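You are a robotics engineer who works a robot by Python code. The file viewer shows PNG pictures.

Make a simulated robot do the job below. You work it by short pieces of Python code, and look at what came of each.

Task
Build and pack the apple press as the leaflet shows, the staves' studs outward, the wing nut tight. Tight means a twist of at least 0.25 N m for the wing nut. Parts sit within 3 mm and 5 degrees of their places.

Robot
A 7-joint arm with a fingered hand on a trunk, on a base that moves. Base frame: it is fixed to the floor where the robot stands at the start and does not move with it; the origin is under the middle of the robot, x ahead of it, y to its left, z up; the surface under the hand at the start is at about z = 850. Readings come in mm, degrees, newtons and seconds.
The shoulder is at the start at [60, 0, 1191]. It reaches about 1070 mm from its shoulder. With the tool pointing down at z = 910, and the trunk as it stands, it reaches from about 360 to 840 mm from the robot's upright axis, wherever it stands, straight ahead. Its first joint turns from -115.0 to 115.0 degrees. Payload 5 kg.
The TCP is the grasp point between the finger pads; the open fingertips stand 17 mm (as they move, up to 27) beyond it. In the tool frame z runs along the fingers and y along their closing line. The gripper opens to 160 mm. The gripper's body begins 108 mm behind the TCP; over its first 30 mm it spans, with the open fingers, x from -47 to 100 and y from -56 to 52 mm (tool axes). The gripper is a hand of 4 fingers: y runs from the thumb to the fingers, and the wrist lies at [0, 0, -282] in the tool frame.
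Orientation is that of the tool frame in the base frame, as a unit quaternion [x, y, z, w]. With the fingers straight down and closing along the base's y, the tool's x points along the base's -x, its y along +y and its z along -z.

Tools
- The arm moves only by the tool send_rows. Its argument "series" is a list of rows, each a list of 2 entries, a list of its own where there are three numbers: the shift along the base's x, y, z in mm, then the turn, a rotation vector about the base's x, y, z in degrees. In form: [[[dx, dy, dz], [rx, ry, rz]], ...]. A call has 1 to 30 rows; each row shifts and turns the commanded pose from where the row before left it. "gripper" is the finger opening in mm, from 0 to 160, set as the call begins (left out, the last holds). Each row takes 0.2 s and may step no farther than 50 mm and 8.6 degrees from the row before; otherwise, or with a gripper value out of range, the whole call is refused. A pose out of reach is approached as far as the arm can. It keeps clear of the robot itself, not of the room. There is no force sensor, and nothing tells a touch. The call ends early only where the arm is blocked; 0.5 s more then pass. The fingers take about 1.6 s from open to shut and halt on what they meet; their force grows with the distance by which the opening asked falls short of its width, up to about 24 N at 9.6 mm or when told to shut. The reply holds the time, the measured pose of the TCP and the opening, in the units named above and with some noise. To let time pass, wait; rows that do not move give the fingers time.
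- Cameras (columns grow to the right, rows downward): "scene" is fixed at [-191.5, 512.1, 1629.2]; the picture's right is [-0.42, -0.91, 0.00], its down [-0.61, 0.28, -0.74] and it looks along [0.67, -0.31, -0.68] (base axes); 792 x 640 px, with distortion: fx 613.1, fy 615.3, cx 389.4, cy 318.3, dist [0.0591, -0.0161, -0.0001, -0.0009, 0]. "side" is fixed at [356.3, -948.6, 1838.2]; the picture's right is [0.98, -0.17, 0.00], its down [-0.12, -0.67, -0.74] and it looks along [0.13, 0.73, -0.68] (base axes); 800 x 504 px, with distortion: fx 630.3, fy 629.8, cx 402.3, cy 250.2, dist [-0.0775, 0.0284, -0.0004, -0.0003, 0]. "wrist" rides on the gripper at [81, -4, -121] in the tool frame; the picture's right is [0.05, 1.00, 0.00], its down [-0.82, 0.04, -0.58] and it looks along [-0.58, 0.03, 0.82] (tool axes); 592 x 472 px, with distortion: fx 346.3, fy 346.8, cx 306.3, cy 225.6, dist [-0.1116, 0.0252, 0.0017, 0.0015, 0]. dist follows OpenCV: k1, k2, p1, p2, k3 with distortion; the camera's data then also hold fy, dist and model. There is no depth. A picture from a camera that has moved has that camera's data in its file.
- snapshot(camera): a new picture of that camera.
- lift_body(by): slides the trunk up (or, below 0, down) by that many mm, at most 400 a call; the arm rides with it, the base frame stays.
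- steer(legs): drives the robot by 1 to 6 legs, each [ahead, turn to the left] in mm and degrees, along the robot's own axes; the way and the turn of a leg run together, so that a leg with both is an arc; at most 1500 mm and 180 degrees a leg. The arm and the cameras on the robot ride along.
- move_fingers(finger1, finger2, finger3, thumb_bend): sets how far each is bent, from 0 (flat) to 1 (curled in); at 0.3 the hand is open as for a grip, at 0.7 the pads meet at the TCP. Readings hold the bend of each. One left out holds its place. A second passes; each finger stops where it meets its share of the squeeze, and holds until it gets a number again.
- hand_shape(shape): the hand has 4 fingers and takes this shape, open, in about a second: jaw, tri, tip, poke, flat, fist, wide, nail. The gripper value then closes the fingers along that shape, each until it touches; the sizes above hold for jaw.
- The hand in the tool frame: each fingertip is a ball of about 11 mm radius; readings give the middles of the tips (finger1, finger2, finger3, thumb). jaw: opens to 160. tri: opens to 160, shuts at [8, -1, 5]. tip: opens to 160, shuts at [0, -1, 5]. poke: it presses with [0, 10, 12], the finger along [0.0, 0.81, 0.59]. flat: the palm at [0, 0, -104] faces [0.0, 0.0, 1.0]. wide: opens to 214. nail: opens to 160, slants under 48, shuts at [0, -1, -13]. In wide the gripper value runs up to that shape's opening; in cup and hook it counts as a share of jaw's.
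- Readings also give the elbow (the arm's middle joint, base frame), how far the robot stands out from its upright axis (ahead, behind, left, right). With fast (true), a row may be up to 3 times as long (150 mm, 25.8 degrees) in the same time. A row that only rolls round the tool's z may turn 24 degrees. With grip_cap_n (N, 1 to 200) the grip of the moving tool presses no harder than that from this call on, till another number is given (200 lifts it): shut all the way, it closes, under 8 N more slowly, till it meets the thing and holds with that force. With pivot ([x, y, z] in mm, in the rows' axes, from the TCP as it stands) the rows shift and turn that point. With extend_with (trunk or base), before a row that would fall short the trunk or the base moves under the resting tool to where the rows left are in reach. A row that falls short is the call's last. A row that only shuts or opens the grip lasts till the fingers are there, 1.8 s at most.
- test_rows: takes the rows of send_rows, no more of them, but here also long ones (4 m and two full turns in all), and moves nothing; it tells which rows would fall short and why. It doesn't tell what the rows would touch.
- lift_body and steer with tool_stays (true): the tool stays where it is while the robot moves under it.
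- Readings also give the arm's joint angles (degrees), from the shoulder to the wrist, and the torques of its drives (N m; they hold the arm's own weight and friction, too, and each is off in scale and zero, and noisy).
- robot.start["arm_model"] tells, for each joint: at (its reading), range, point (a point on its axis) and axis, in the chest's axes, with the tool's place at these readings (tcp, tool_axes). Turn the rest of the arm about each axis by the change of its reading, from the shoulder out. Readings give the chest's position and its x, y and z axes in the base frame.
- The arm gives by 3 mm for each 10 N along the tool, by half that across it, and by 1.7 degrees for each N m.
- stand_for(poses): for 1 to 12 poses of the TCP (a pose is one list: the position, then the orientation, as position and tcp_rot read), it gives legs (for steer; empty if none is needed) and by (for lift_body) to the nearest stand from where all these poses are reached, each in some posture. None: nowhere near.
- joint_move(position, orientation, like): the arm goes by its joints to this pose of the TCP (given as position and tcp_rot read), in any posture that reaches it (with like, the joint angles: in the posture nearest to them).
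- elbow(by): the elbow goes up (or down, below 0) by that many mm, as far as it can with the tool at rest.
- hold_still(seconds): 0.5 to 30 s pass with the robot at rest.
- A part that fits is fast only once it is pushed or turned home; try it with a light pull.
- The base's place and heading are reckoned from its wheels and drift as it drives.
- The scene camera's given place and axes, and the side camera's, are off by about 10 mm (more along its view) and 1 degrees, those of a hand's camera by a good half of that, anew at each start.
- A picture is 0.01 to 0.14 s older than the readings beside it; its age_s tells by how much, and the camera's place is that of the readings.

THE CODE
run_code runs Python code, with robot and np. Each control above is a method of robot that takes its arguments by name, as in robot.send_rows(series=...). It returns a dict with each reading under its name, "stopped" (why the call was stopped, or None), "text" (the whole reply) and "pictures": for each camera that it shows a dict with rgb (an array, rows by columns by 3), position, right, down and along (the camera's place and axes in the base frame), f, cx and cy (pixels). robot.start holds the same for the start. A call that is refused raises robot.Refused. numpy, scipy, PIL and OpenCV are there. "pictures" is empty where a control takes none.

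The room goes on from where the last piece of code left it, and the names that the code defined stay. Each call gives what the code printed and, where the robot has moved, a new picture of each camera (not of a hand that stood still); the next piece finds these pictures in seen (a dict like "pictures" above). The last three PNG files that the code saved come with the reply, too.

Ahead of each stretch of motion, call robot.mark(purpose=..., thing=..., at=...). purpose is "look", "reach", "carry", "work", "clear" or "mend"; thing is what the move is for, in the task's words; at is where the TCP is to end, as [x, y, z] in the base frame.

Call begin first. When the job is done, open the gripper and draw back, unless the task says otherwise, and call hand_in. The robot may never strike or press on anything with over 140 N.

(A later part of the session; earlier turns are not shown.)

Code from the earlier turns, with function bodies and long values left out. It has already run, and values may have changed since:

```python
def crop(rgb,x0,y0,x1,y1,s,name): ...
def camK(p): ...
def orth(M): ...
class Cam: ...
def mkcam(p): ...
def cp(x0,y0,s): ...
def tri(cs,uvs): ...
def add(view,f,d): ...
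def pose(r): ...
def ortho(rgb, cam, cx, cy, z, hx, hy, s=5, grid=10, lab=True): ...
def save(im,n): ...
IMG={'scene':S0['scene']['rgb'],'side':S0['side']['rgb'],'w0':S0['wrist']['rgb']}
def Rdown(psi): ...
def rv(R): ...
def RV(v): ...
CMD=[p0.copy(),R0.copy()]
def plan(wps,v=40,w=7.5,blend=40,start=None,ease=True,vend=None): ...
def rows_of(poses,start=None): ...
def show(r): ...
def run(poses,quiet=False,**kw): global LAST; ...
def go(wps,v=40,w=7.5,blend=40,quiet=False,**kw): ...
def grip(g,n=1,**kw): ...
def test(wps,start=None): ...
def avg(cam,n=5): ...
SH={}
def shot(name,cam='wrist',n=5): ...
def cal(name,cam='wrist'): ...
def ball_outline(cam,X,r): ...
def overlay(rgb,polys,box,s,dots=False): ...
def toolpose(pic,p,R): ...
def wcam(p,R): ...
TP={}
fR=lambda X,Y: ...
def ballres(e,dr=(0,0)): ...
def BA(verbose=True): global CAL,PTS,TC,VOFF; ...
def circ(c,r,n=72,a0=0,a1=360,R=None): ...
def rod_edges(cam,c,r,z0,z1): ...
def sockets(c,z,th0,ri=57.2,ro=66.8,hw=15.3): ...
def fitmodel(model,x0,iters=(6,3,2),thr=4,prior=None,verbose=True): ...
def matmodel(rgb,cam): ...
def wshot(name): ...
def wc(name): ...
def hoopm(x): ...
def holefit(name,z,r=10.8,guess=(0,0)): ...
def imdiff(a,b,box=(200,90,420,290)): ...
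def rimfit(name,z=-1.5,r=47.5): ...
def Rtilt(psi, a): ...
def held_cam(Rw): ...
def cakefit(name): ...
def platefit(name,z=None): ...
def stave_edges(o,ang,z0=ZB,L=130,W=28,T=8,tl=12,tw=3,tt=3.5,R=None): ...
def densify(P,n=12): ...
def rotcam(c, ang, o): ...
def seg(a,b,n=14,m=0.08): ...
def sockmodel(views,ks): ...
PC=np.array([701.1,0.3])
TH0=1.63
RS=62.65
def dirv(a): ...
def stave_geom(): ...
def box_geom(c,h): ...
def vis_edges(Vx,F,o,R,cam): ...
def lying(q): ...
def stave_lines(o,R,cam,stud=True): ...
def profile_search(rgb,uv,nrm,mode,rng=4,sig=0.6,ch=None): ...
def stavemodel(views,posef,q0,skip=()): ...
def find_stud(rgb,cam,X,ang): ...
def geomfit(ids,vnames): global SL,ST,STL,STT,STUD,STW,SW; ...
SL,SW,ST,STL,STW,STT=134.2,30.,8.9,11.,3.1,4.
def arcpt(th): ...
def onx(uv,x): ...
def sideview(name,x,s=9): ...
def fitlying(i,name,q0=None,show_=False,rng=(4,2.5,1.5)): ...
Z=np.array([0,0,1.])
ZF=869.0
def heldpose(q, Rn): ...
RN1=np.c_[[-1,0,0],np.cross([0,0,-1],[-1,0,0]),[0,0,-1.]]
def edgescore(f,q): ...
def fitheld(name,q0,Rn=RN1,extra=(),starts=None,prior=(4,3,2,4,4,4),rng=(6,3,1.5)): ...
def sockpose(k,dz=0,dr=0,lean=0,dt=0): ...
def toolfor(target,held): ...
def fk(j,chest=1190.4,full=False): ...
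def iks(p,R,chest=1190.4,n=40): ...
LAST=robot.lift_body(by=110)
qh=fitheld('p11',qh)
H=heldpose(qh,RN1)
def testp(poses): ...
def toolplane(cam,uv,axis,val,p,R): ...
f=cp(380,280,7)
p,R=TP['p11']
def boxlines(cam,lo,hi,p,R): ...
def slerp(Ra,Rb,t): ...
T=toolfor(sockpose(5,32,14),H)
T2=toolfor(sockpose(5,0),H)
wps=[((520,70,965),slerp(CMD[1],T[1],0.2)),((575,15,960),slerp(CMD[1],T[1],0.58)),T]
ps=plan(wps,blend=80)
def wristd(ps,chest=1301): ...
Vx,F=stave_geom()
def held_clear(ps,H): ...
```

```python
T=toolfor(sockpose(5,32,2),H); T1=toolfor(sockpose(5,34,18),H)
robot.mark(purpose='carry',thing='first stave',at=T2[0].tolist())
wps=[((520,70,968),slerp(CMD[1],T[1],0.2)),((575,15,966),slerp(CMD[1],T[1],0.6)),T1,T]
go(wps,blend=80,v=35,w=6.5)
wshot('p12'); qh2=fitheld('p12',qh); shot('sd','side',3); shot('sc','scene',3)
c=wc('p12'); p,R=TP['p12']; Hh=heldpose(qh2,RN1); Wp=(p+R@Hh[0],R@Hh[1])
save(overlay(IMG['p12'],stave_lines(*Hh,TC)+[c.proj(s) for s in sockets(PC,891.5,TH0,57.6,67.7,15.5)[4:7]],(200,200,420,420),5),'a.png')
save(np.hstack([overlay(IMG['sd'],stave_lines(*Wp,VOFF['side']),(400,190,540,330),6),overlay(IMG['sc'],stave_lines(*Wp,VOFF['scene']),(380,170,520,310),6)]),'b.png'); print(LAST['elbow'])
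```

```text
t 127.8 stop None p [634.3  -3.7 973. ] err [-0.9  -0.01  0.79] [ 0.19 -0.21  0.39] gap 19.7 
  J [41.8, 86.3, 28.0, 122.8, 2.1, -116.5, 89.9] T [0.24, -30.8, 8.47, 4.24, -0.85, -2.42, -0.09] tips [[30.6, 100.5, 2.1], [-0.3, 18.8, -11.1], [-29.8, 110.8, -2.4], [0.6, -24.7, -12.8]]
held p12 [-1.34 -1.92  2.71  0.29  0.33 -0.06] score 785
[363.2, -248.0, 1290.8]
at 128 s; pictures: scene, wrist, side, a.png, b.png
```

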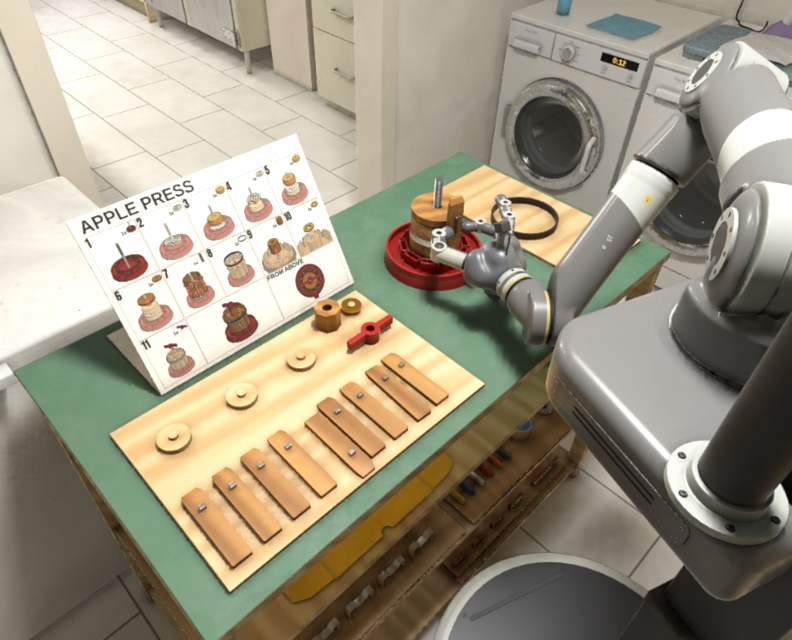

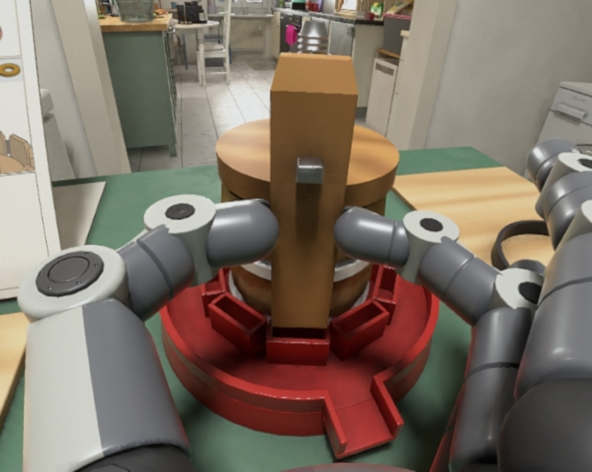

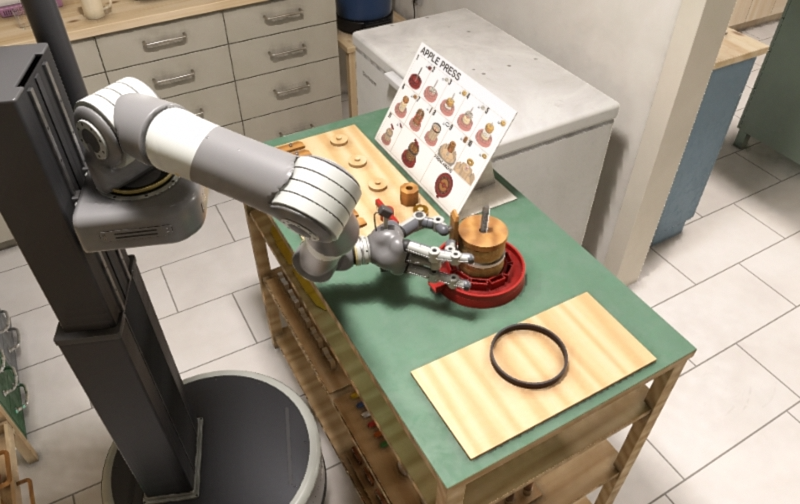

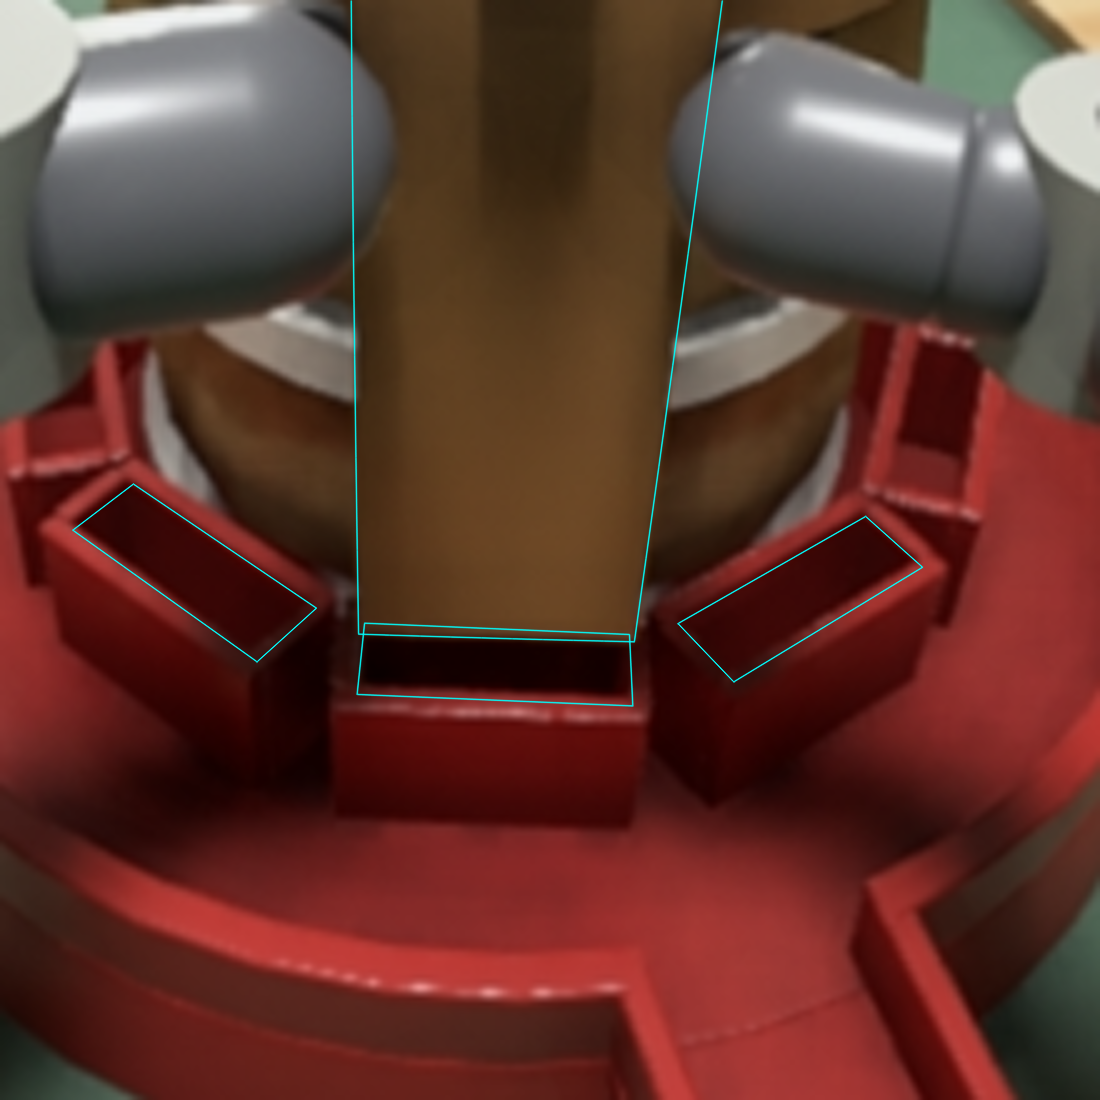

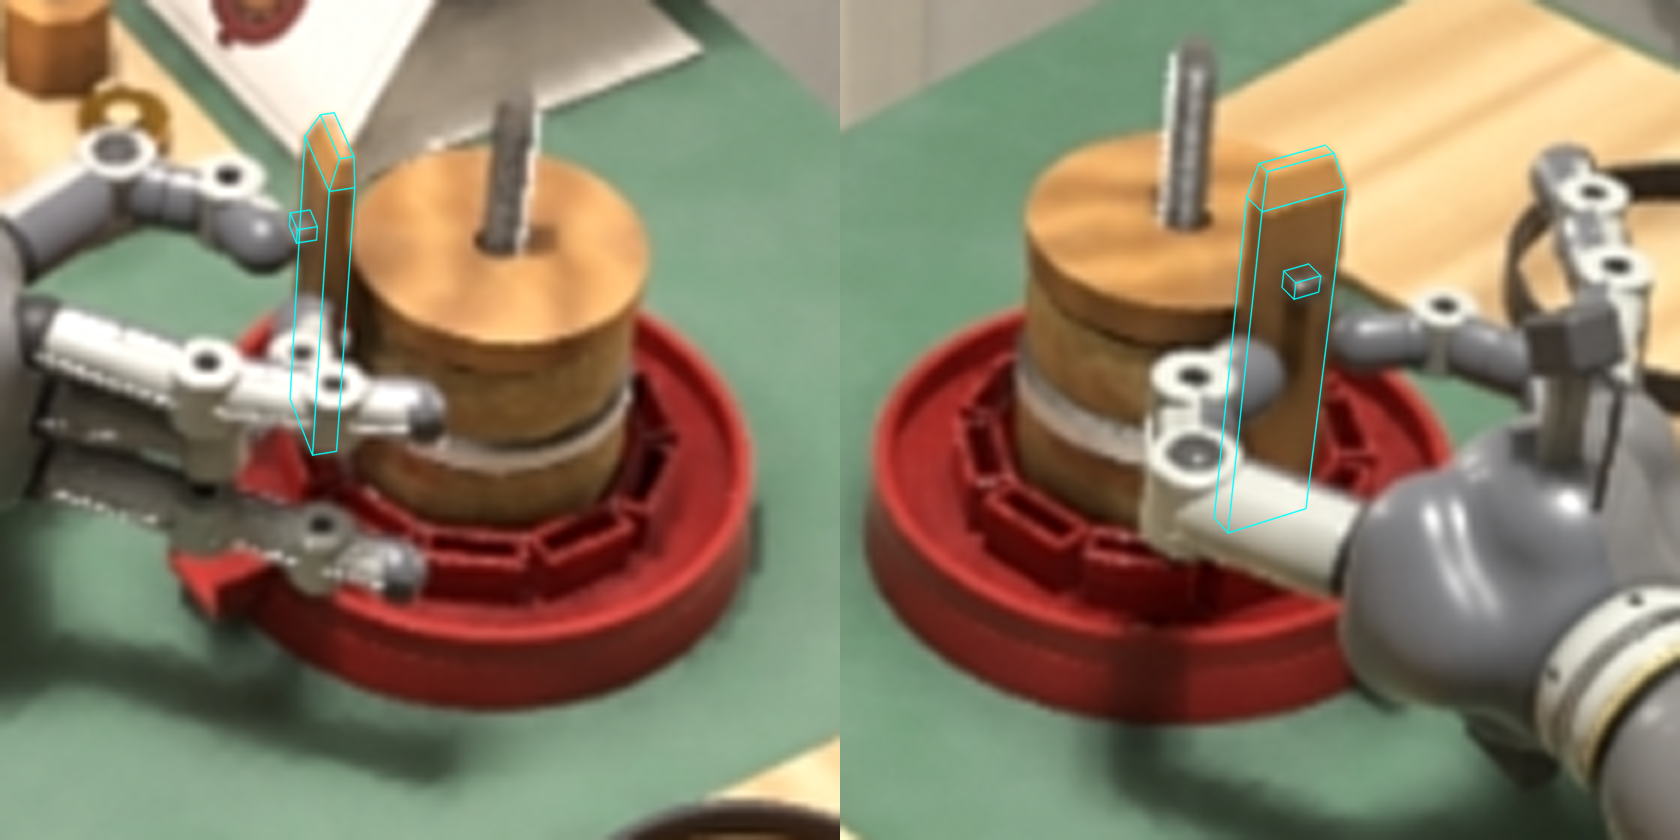

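```python
SRI,SRO,SHW,SWT,ZM=57.6,67.7,15.5,2.6,891.5
def fitring(name,ks,skip_inner=()):
    c=wc(name); rgb=IMG[name]
    def f(x):
        S=sockets(x[:2],x[2],TH0,SRI,SRO,SHW); O=sockets(x[:2],x[2],TH0,SRI-SWT,SRO+SWT,SHW+SWT); out=[]
        for k in ks:
            for i in range(4):
                if i==0 and k in skip_inner: continue
                out.append((rgb,c,seg(S[k][i],S[k][i+1],10 if i%2==0 else 4,.15),'edge'))
        return out
    return fitmodel(f,[*PC,ZM],iters=(2.5,1.5,1.2),thr=2,prior=[1,1,1])
def footerr(name,qh,k,ring,Rn=RN1):
    p,R=TP[name]; o,Rh=heldpose(qh,Rn); foot=p+R@(o+Rh@[SL,0,ST/2]); Rw=R@Rh
    n=dirv(TH0+36*k); t=np.cross([0,0,1.],n); d=foot-np.array(ring)-n*RS
    e=rv(Rw@sockpose(k)[1].T)
    print('foot: radial %.2f tangent %.2f above mouth %.2f | lean out %.2f side %.2f yaw %.2f'%(d@n,d@t,d[2],e@t,e@n,e[2])); return foot,Rw
ring=fitring('p12',[4,5,6],[5]); footerr('p12',qh2,5,ring)
im=np.clip(IMG['p12'].astype(float)*2.2,0,255).astype(np.uint8)
save(np.vstack([overlay(im,[],(230,300,370,370),9),overlay(im,stave_lines(*Hh,TC)+[c.proj(s) for s in sockets(ring[:2],ring[2],TH0,57.6,67.7,15.5)[4:7]],(230,300,370,370),9)]),'a.png')
```

```text
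fit [701.44   0.92 892.41] n 71 med 0.21
foot: radial 0.72 tangent 0.28 above mouth 9.71 | lean out 0.77 side 0.05 yaw 1.02
at 128 s; pictures: a.png
```

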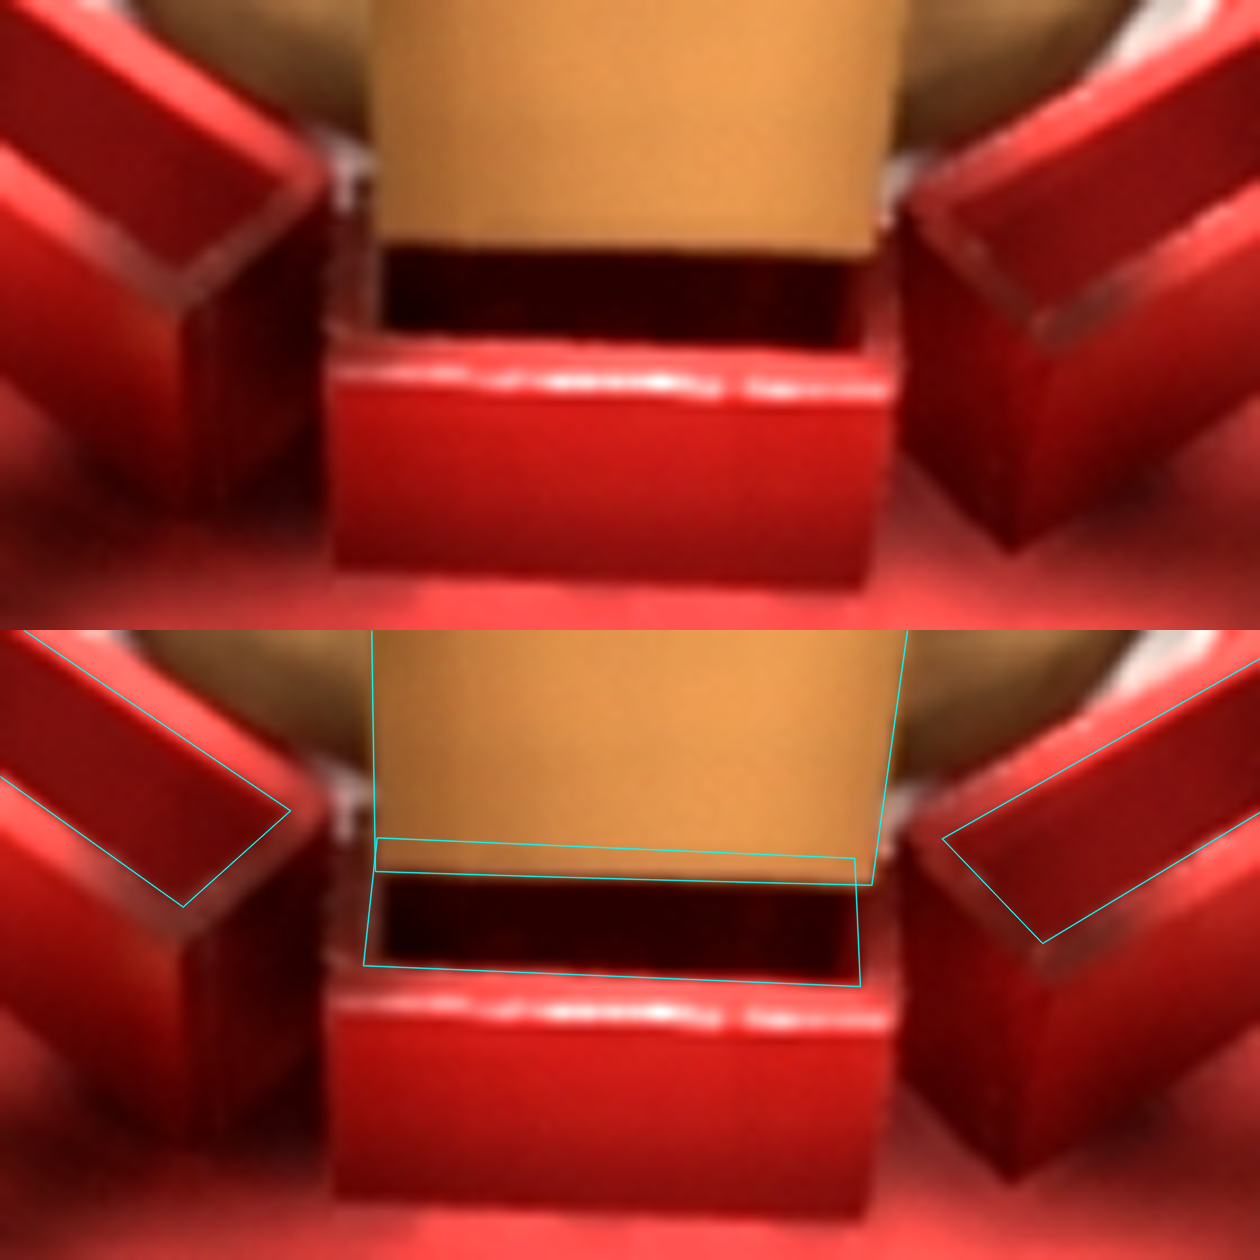

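```python
def corrected(name,qh,k,ring,dz,Rn=RN1,dr=0,dt=0,lean=0,gain=1.0):
    """commanded tool pose that puts the held stave's foot dz above the socket floor, using the offset seen in picture 'name'"""
    p,R=TP[name]; o,Rs=sockpose(k,dz,dr,lean,dt); o=o+(np.array(ring)-[*PC,ZM])
    pt,Rt=toolfor((o,Rs),heldpose(qh,Rn)); c0=CM[name]
    return c0[0]+(pt-p), (Rt@R.T)@c0[1]
CM={'p12':(CMD[0].copy(),CMD[1].copy())}
def wshot(name,n=4):
    shot(name,n=n); TP[name]=toolpose(SH[name],*pose(LAST)); CM[name]=(CMD[0].copy(),CMD[1].copy()); return TP[name]
run([corrected('p12',qh2,5,ring,dz,dt=0.2) for dz in(28,24.5,22,19.5)])
wshot('p13'); qh3=fitheld('p13',qh2); ring2=fitring('p13',[4,6]); footerr('p13',qh3,5,ring2)
im=np.clip(IMG['p13'].astype(float)*2.2,0,255).astype(np.uint8)
save(overlay(im,[],(230,290,370,370),9),'a.png')
```

```text
t 129.0 stop None p [637.   -5.  960.6] err [ 0.15 -1.43  1.06] [ 0.23 -0.02  0.02] gap 19.7 
  J [41.7, 88.1, 28.6, 121.6, 3.3, -116.4, 89.2] T [-0.17, -28.93, 8.59, 3.6, -0.87, -2.3, -0.23] tips [[30.6, 100.5, 2.1], [-0.3, 18.8, -11.1], [-29.8, 110.8, -2.4], [0.6, -24.7, -12.8]]
held p13 [-1.27 -2.15  1.77  1.79  0.02  0.17] score 764
fit [702.64   0.17 891.83] n 59 med 0.2
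foot: radial 1.72 tangent 0.41 above mouth -2.57 | lean out -0.51 side -0.24 yaw 1.13
at 129 s; pictures: scene, wrist, side, a.png
```

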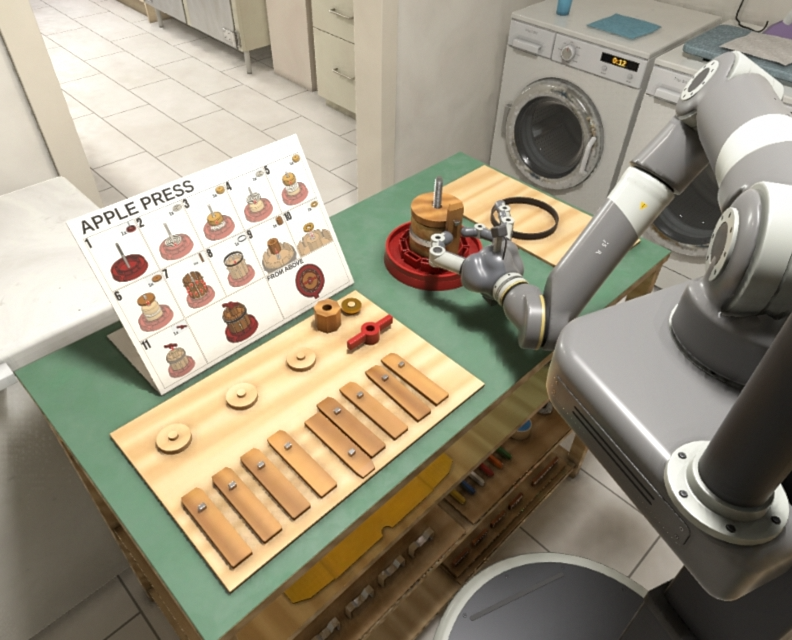

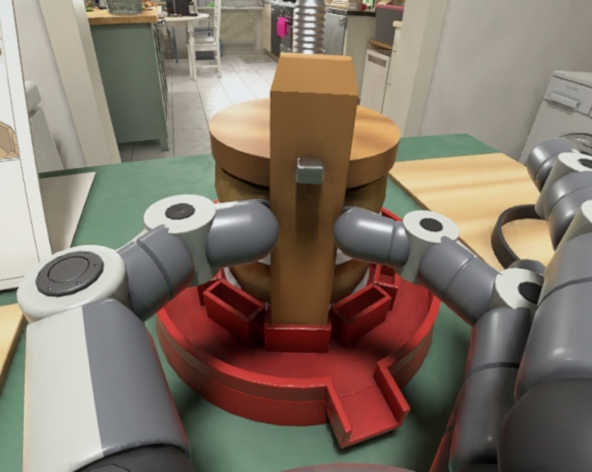

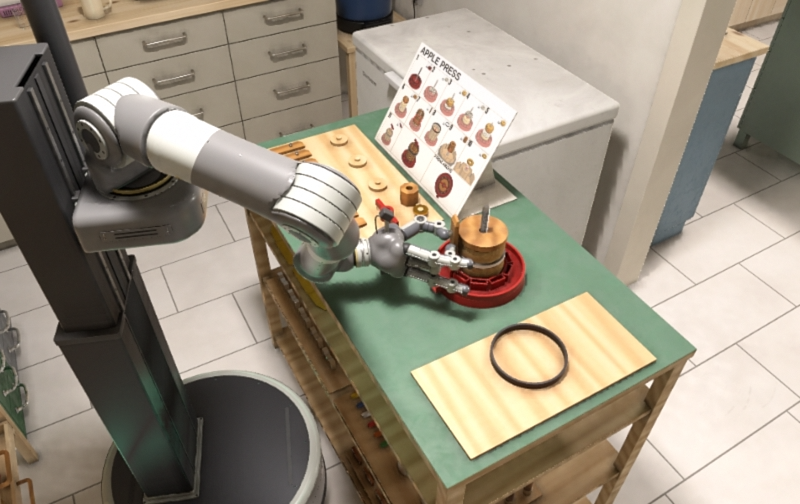

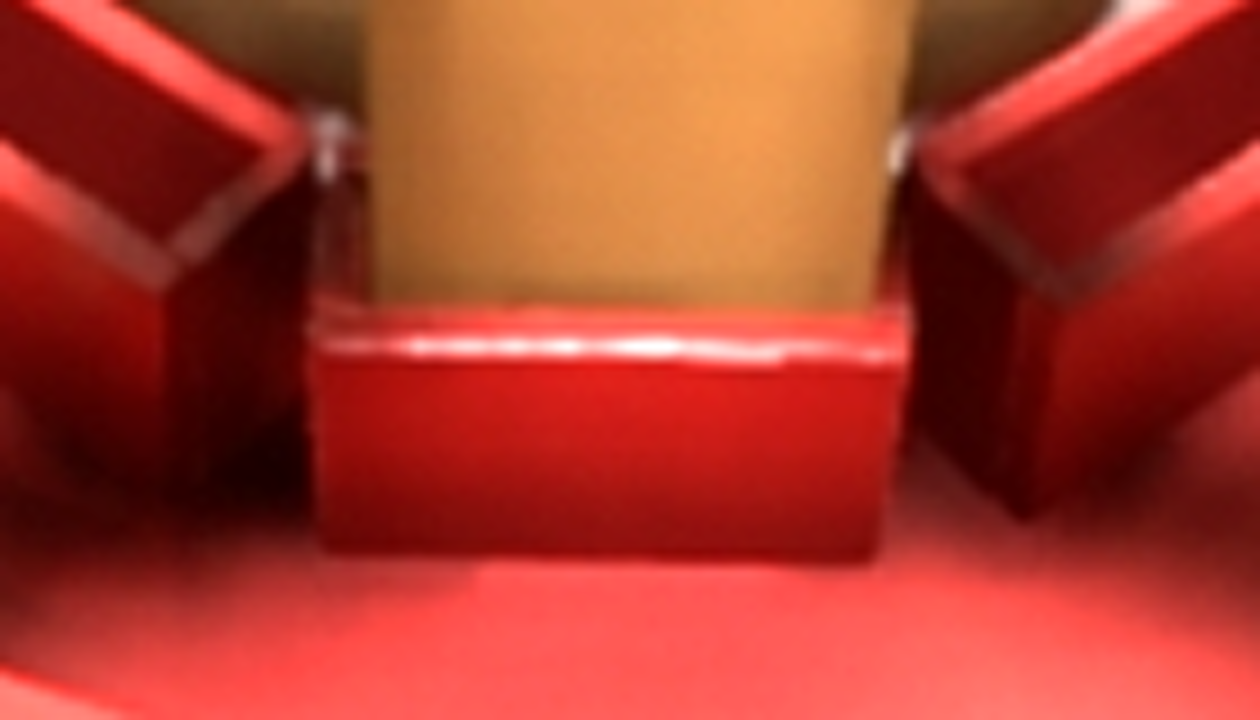

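```python
b=CMD[0].copy(); Rb=CMD[1].copy()
run([(b-Z*d,Rb) for d in (5,11,15.5,17.5)])
wshot('p14'); qh4=fitheld('p14',qh3)
robot.mark(purpose='clear',thing='first stave',at=CMD[0].tolist())
grip(42,1)
wshot('p15')
def standpose(q,k):   # q: lean out, side lean, dz, dr, dt
    n=dirv(TH0+36*k); t=np.cross([0,0,1.],n); a=np.array([0,0,-1.]); R=RV(t*q[0]+n*q[1])@np.c_[a,np.cross(n,a),n]
    foot=np.array([*PC,ZF+q[2]])+n*(RS+q[3])+t*q[4]
    return foot-R@np.array([SL,0,ST/2]),R
qh5=fitheld('p15',qh4); ring2=fitring('p15',[4,6]); footerr('p15',qh5,5,ring2)
save(np.hstack([overlay(IMG[g],stave_lines(*heldpose(qq,RN1),TC),(220,30,400,350),3.6) for g,qq in(('p14',qh4),('p15',qh5))]),'a.png')
```

```text
t 130.1 stop None p [635.4  -3.5 943.6] err [-1.45  0.07  1.56] [ 0.15 -0.02  0.11] gap 19.9 
  J [41.3, 90.4, 27.8, 119.2, 2.3, -116.5, 89.5] T [-0.43, -29.47, 7.89, 3.81, -0.88, -2.37, -0.12] tips [[30.6, 100.5, 2.1], [-0.3, 18.8, -11.1], [-29.8, 110.8, -2.4], [0.6, -24.7, -12.8]]
held p14 [-1.25 -1.96  3.09  0.87  1.62 -0.14] score 680
t 131.6 stop None p [635.3  -3.4 943.8] err [-1.55  0.17  1.76] [ 0.15 -0.02  0.11] gap 40.7 
  J [41.4, 90.4, 27.9, 119.3, 2.4, -116.5, 89.4] T [-0.4, -29.35, 7.81, 4.4, -0.93, -2.24, -0.11] tips [[30.3, 123.2, -13.5], [-0.1, 30.6, -10.7], [-29.6, 121.1, -11.9], [-0.5, -33.7, -13.0]]
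held p15 [-2.9  -2.25  3.72  0.58  0.96 -0.13] score 770
fit [701.29   0.55 892.53] n 58 med 0.21
foot: radial -0.86 tangent 0.28 above mouth -21.16 | lean out 0.48 side 0.08 yaw -0.04
at 132 s; pictures: scene, wrist, side, a.png
```

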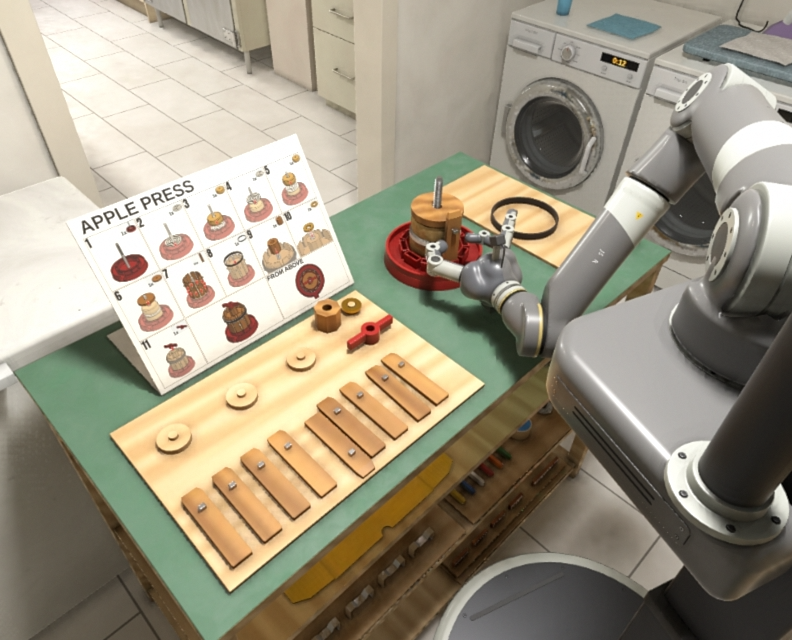

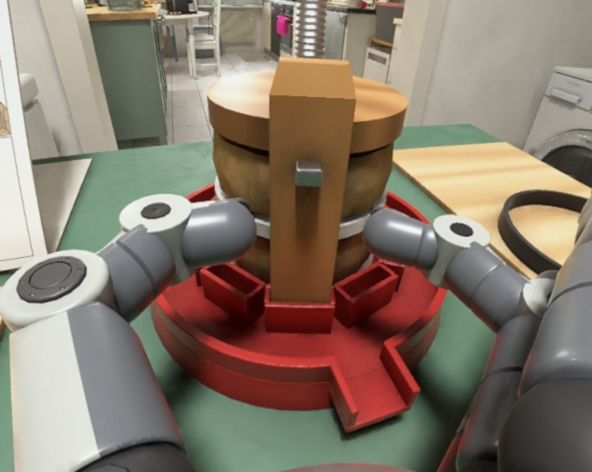

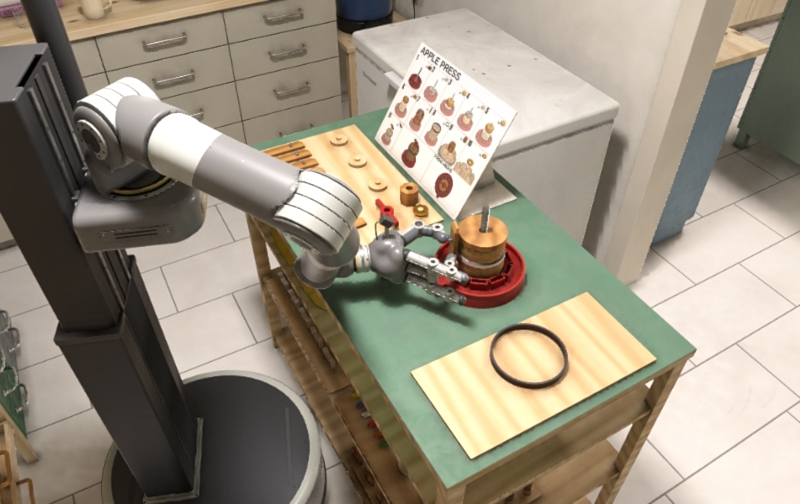

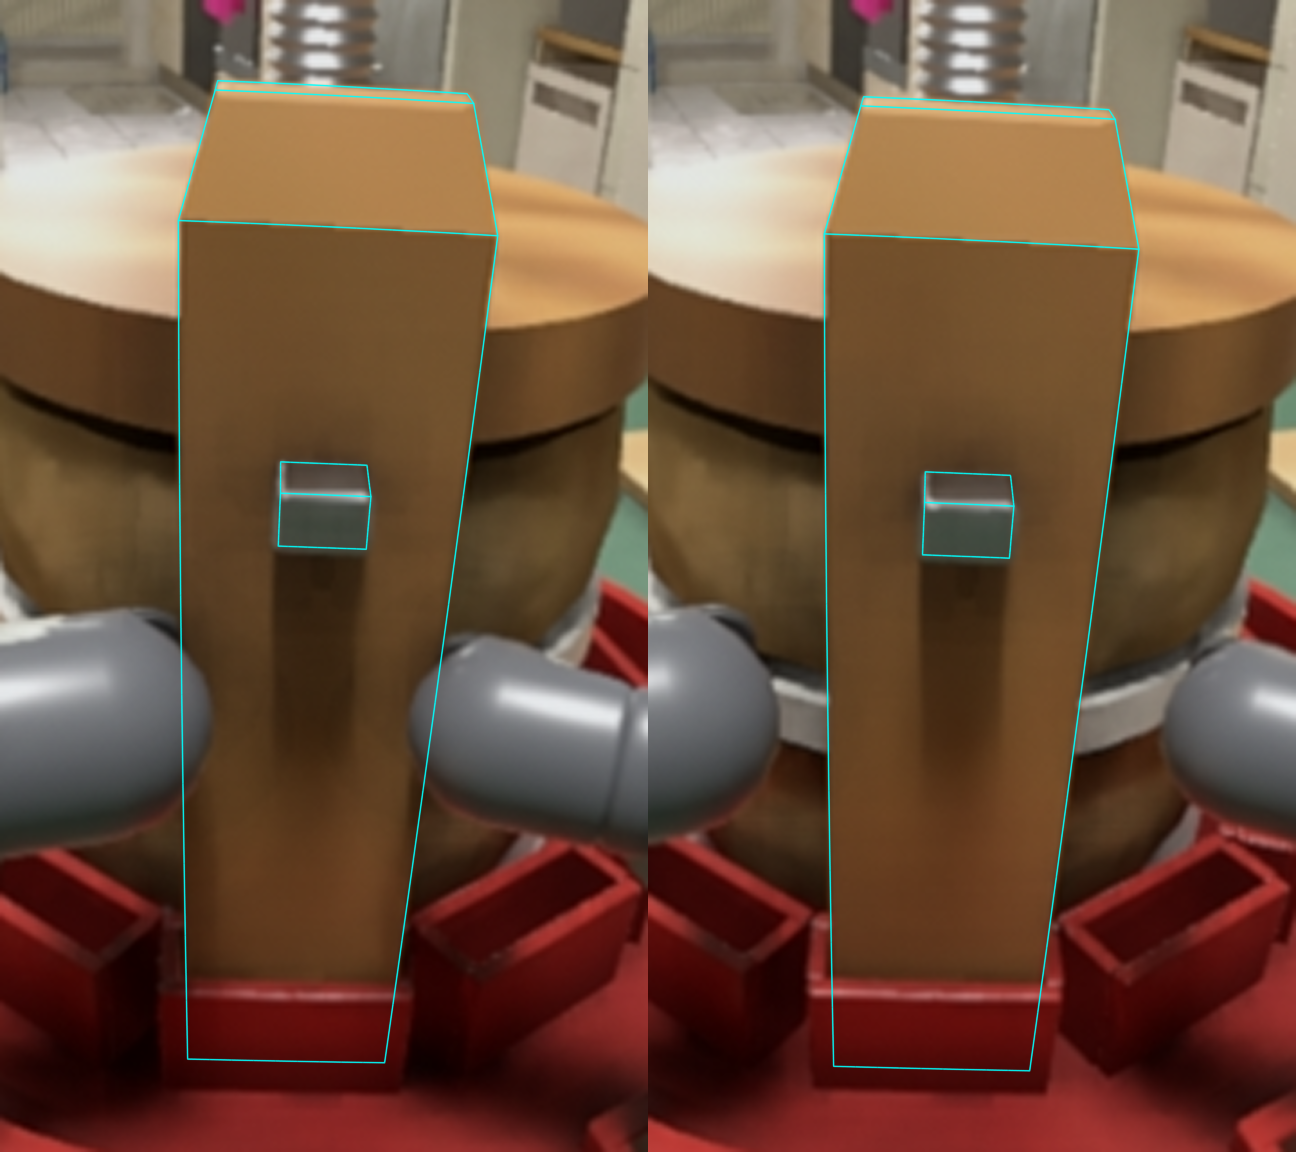

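```python
ZM=892.0; ZF=870.3; PC=np.array([701.3,0.4]); BC=np.array([0,-0.8,-12.3])
def topgrip(k,zb,r,lean=0):
    n=dirv(TH0+36*k); R=Rdown(TH0+36*k+90); R=RV(np.cross([0,0,1.],n)*lean)@R
    return np.array([*PC,zb])+n*r-R@BC,R
def ballpath(wps,**kw):
    """plan with the point between the fingertip balls as the path point"""
    st=(CMD[0]+CMD[1]@BC,CMD[1])
    return [(p-R@BC,R) for p,R in plan([(p+R@BC,R) for p,R in wps],start=st,**kw)]
G=topgrip(5,989.5,63); G0=topgrip(5,985,82); G0=(G0[0],slerp(CMD[1],G[1],0.88))
ps=ballpath([G0,G],blend=30,w=8)
def ringarc(G,k0,dk,dz=32,dr=22,w=8):
    c=np.array([*PC,0]); n=dirv(TH0+36*k0); wp=[(G[0]+Z*dz,G[1])]
    N=int(abs(dk)*4)
    for i in range(1,N+1):
        Q=RV([0,0,36*dk*i/N]); s=min(1,i/2,(N-i)/2)
        wp.append((c+Q@(G[0]+n*dr*s+Z*dz-c),Q@G[1]))
    return wp
testp(ps); testp(ps+plan(ringarc(G,5,-3),start=G))
robot.mark(purpose='reach',thing='first stave',at=G[0].tolist())
run(ps); wshot('p16'); print(LAST['elbow'],[l for l in LAST['text'].split('\n') if 'allow' in l])
p,R=TP['p16']; S=sockpose(5); save(overlay(IMG['p16'],stave_lines(*S,wc('p16')),(170,100,450,330),4.5),'a.png')
```

```text
every row is in reach
every row is in reach
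t 135.0 stop None p [637.4  -2.9 978.2] err [-0.95 -0.71  1.  ] [ 0.23  0.   -0.03] gap 40.5 
  J [-20.0, 49.2, -27.6, 96.3, 18.7, 49.5, 52.1] T [-0.41, -36.5, -5.19, -9.52, 0.09, 0.08, -0.08] tips [[29.5, 125.5, -14.8], [-0.5, 32.6, -10.9], [-30.4, 125.4, -14.4], [-0.5, -33.7, -13.0]]
[362.2, 91.9, 1525.0] ["joints allow a turn about the tool's z of: [170.0, -280.0]"]
at 135 s; pictures: scene, wrist, side, a.png
```

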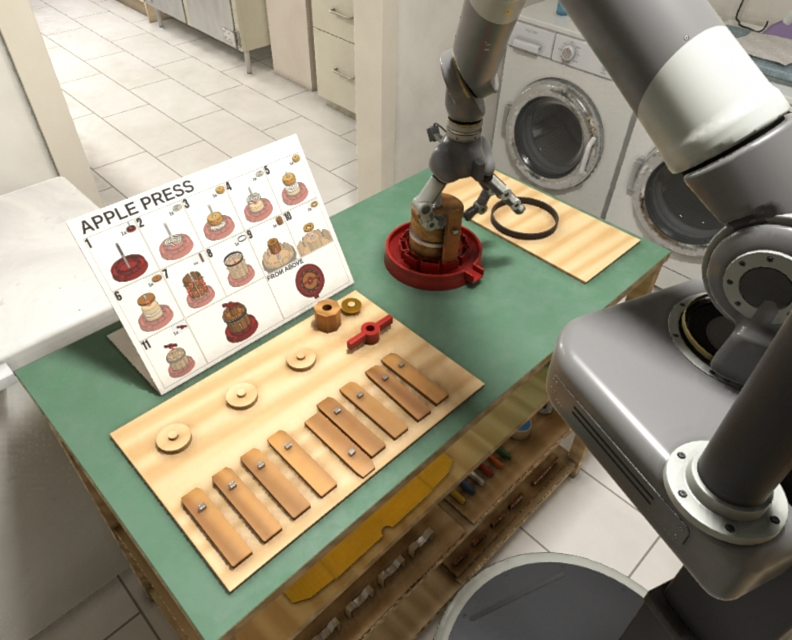

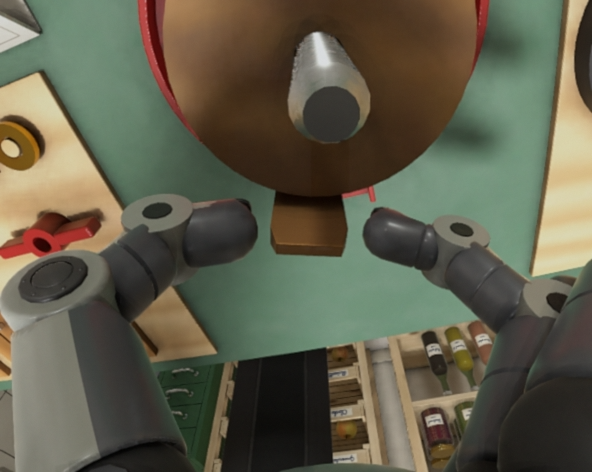

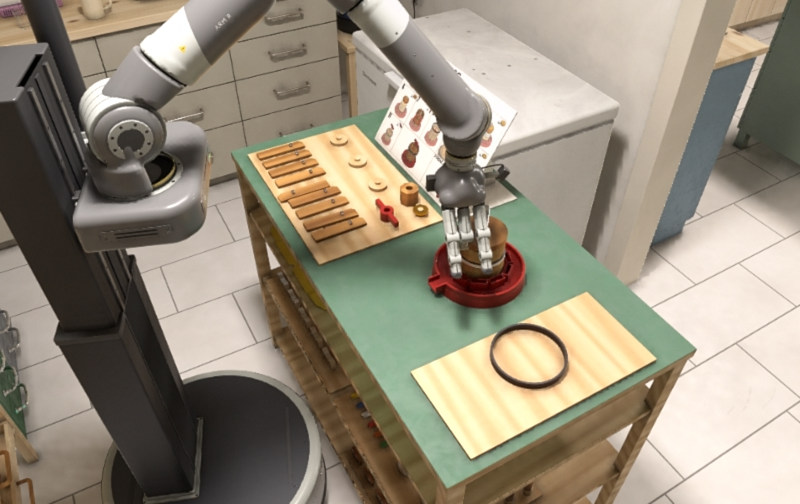

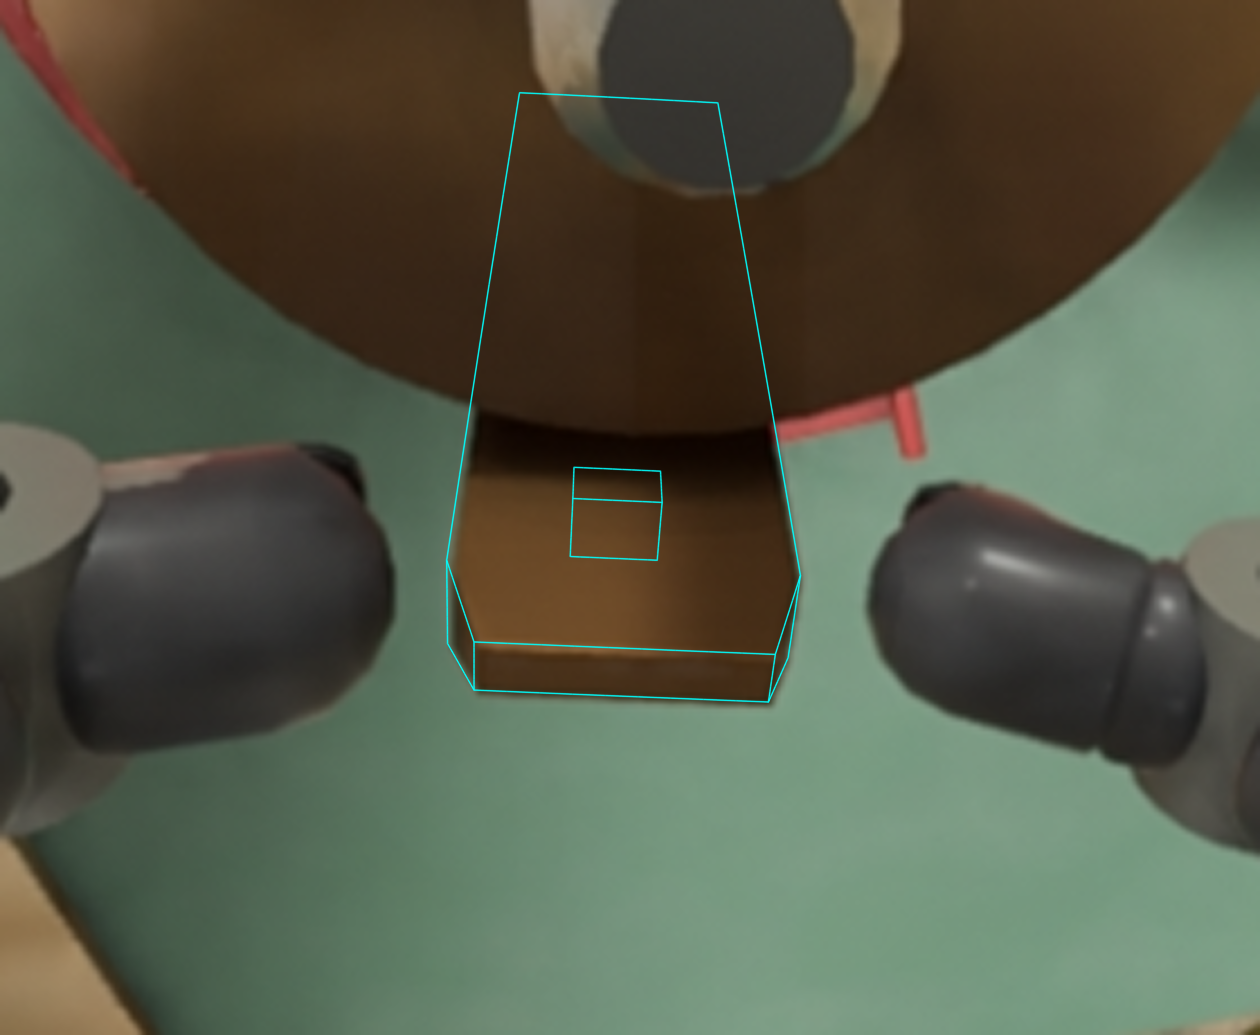

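```python
RN2=np.c_[[0,0,1.],np.cross([-1,0,0],[0,0,1.]),[-1,0,0]]
def toolq(name,world,Rn):
    p,R=TP[name]; o=R.T@(world[0]-p); Rh=R.T@world[1]; return np.r_[o+Rh@[64,0,ST/2],rv(Rh@Rn.T)]
grip(0,2,grip_cap_n=5)
wshot('p17'); print(toolq('p17',sockpose(5),RN2))
robot.mark(purpose='carry',thing='first stave',at=topgrip(2,1000,63)[0].tolist())
b=CMD[0].copy(); Rb=CMD[1].copy(); n5=dirv(TH0+180)
run([(b+Z*d+n5*r,Rb) for d,r in ((4,0),(12,0),(21,0),(29,1),(34,8),(36,18),(36,24))])
wshot('p18'); shot('sd','side',3); shot('sc','scene',3)
q2=toolq('p17',sockpose(5),RN2); p,R=TP['p18']; Hh=heldpose(q2,RN2); Wp=(p+R@Hh[0],R@Hh[1])
save(np.hstack([overlay(IMG[g],stave_lines(*Hh,TC,False),(220,90,400,290),4.5) for g in('p17','p18')]),'a.png')
save(np.hstack([overlay(IMG['sd'],stave_lines(*Wp,VOFF['side']),(400,190,540,330),6),overlay(IMG['sc'],stave_lines(*Wp,VOFF['scene']),(380,170,520,310),6)]),'b.png')
```

```text
t 136.7 stop None p [637.4  -3.2 977.9] err [-0.95 -1.01  0.7 ] [ 0.23  0.   -0.03] gap 25.8 
  J [-19.9, 49.2, -27.6, 96.4, 18.8, 49.3, 52.0] T [-0.72, -36.59, -6.21, -9.4, 0.0, -0.05, -0.04] tips [[31.1, 106.8, -2.0], [-0.4, 21.7, -11.8], [-29.9, 107.1, -2.2], [0.2, -27.6, -13.6]]
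[ 0.6  -1.38 38.2  -0.22 -0.   -0.01]
t 138.6 stop None p [ 612.6   -3.2 1014.4] err [-1.76 -0.33  1.2 ] [ 0.23 -0.11 -0.03] gap 25.2 
  J [-22.1, 43.1, -29.4, 102.0, 16.9, 49.8, 52.1] T [-0.14, -34.07, -5.91, -9.55, -0.08, 0.06, -0.11] tips [[30.1, 100.8, 1.2], [-0.4, 21.7, -11.8], [-29.6, 100.2, 2.4], [0.2, -27.6, -13.6]]
at 139 s; pictures: scene, wrist, side, a.png, b.png
```

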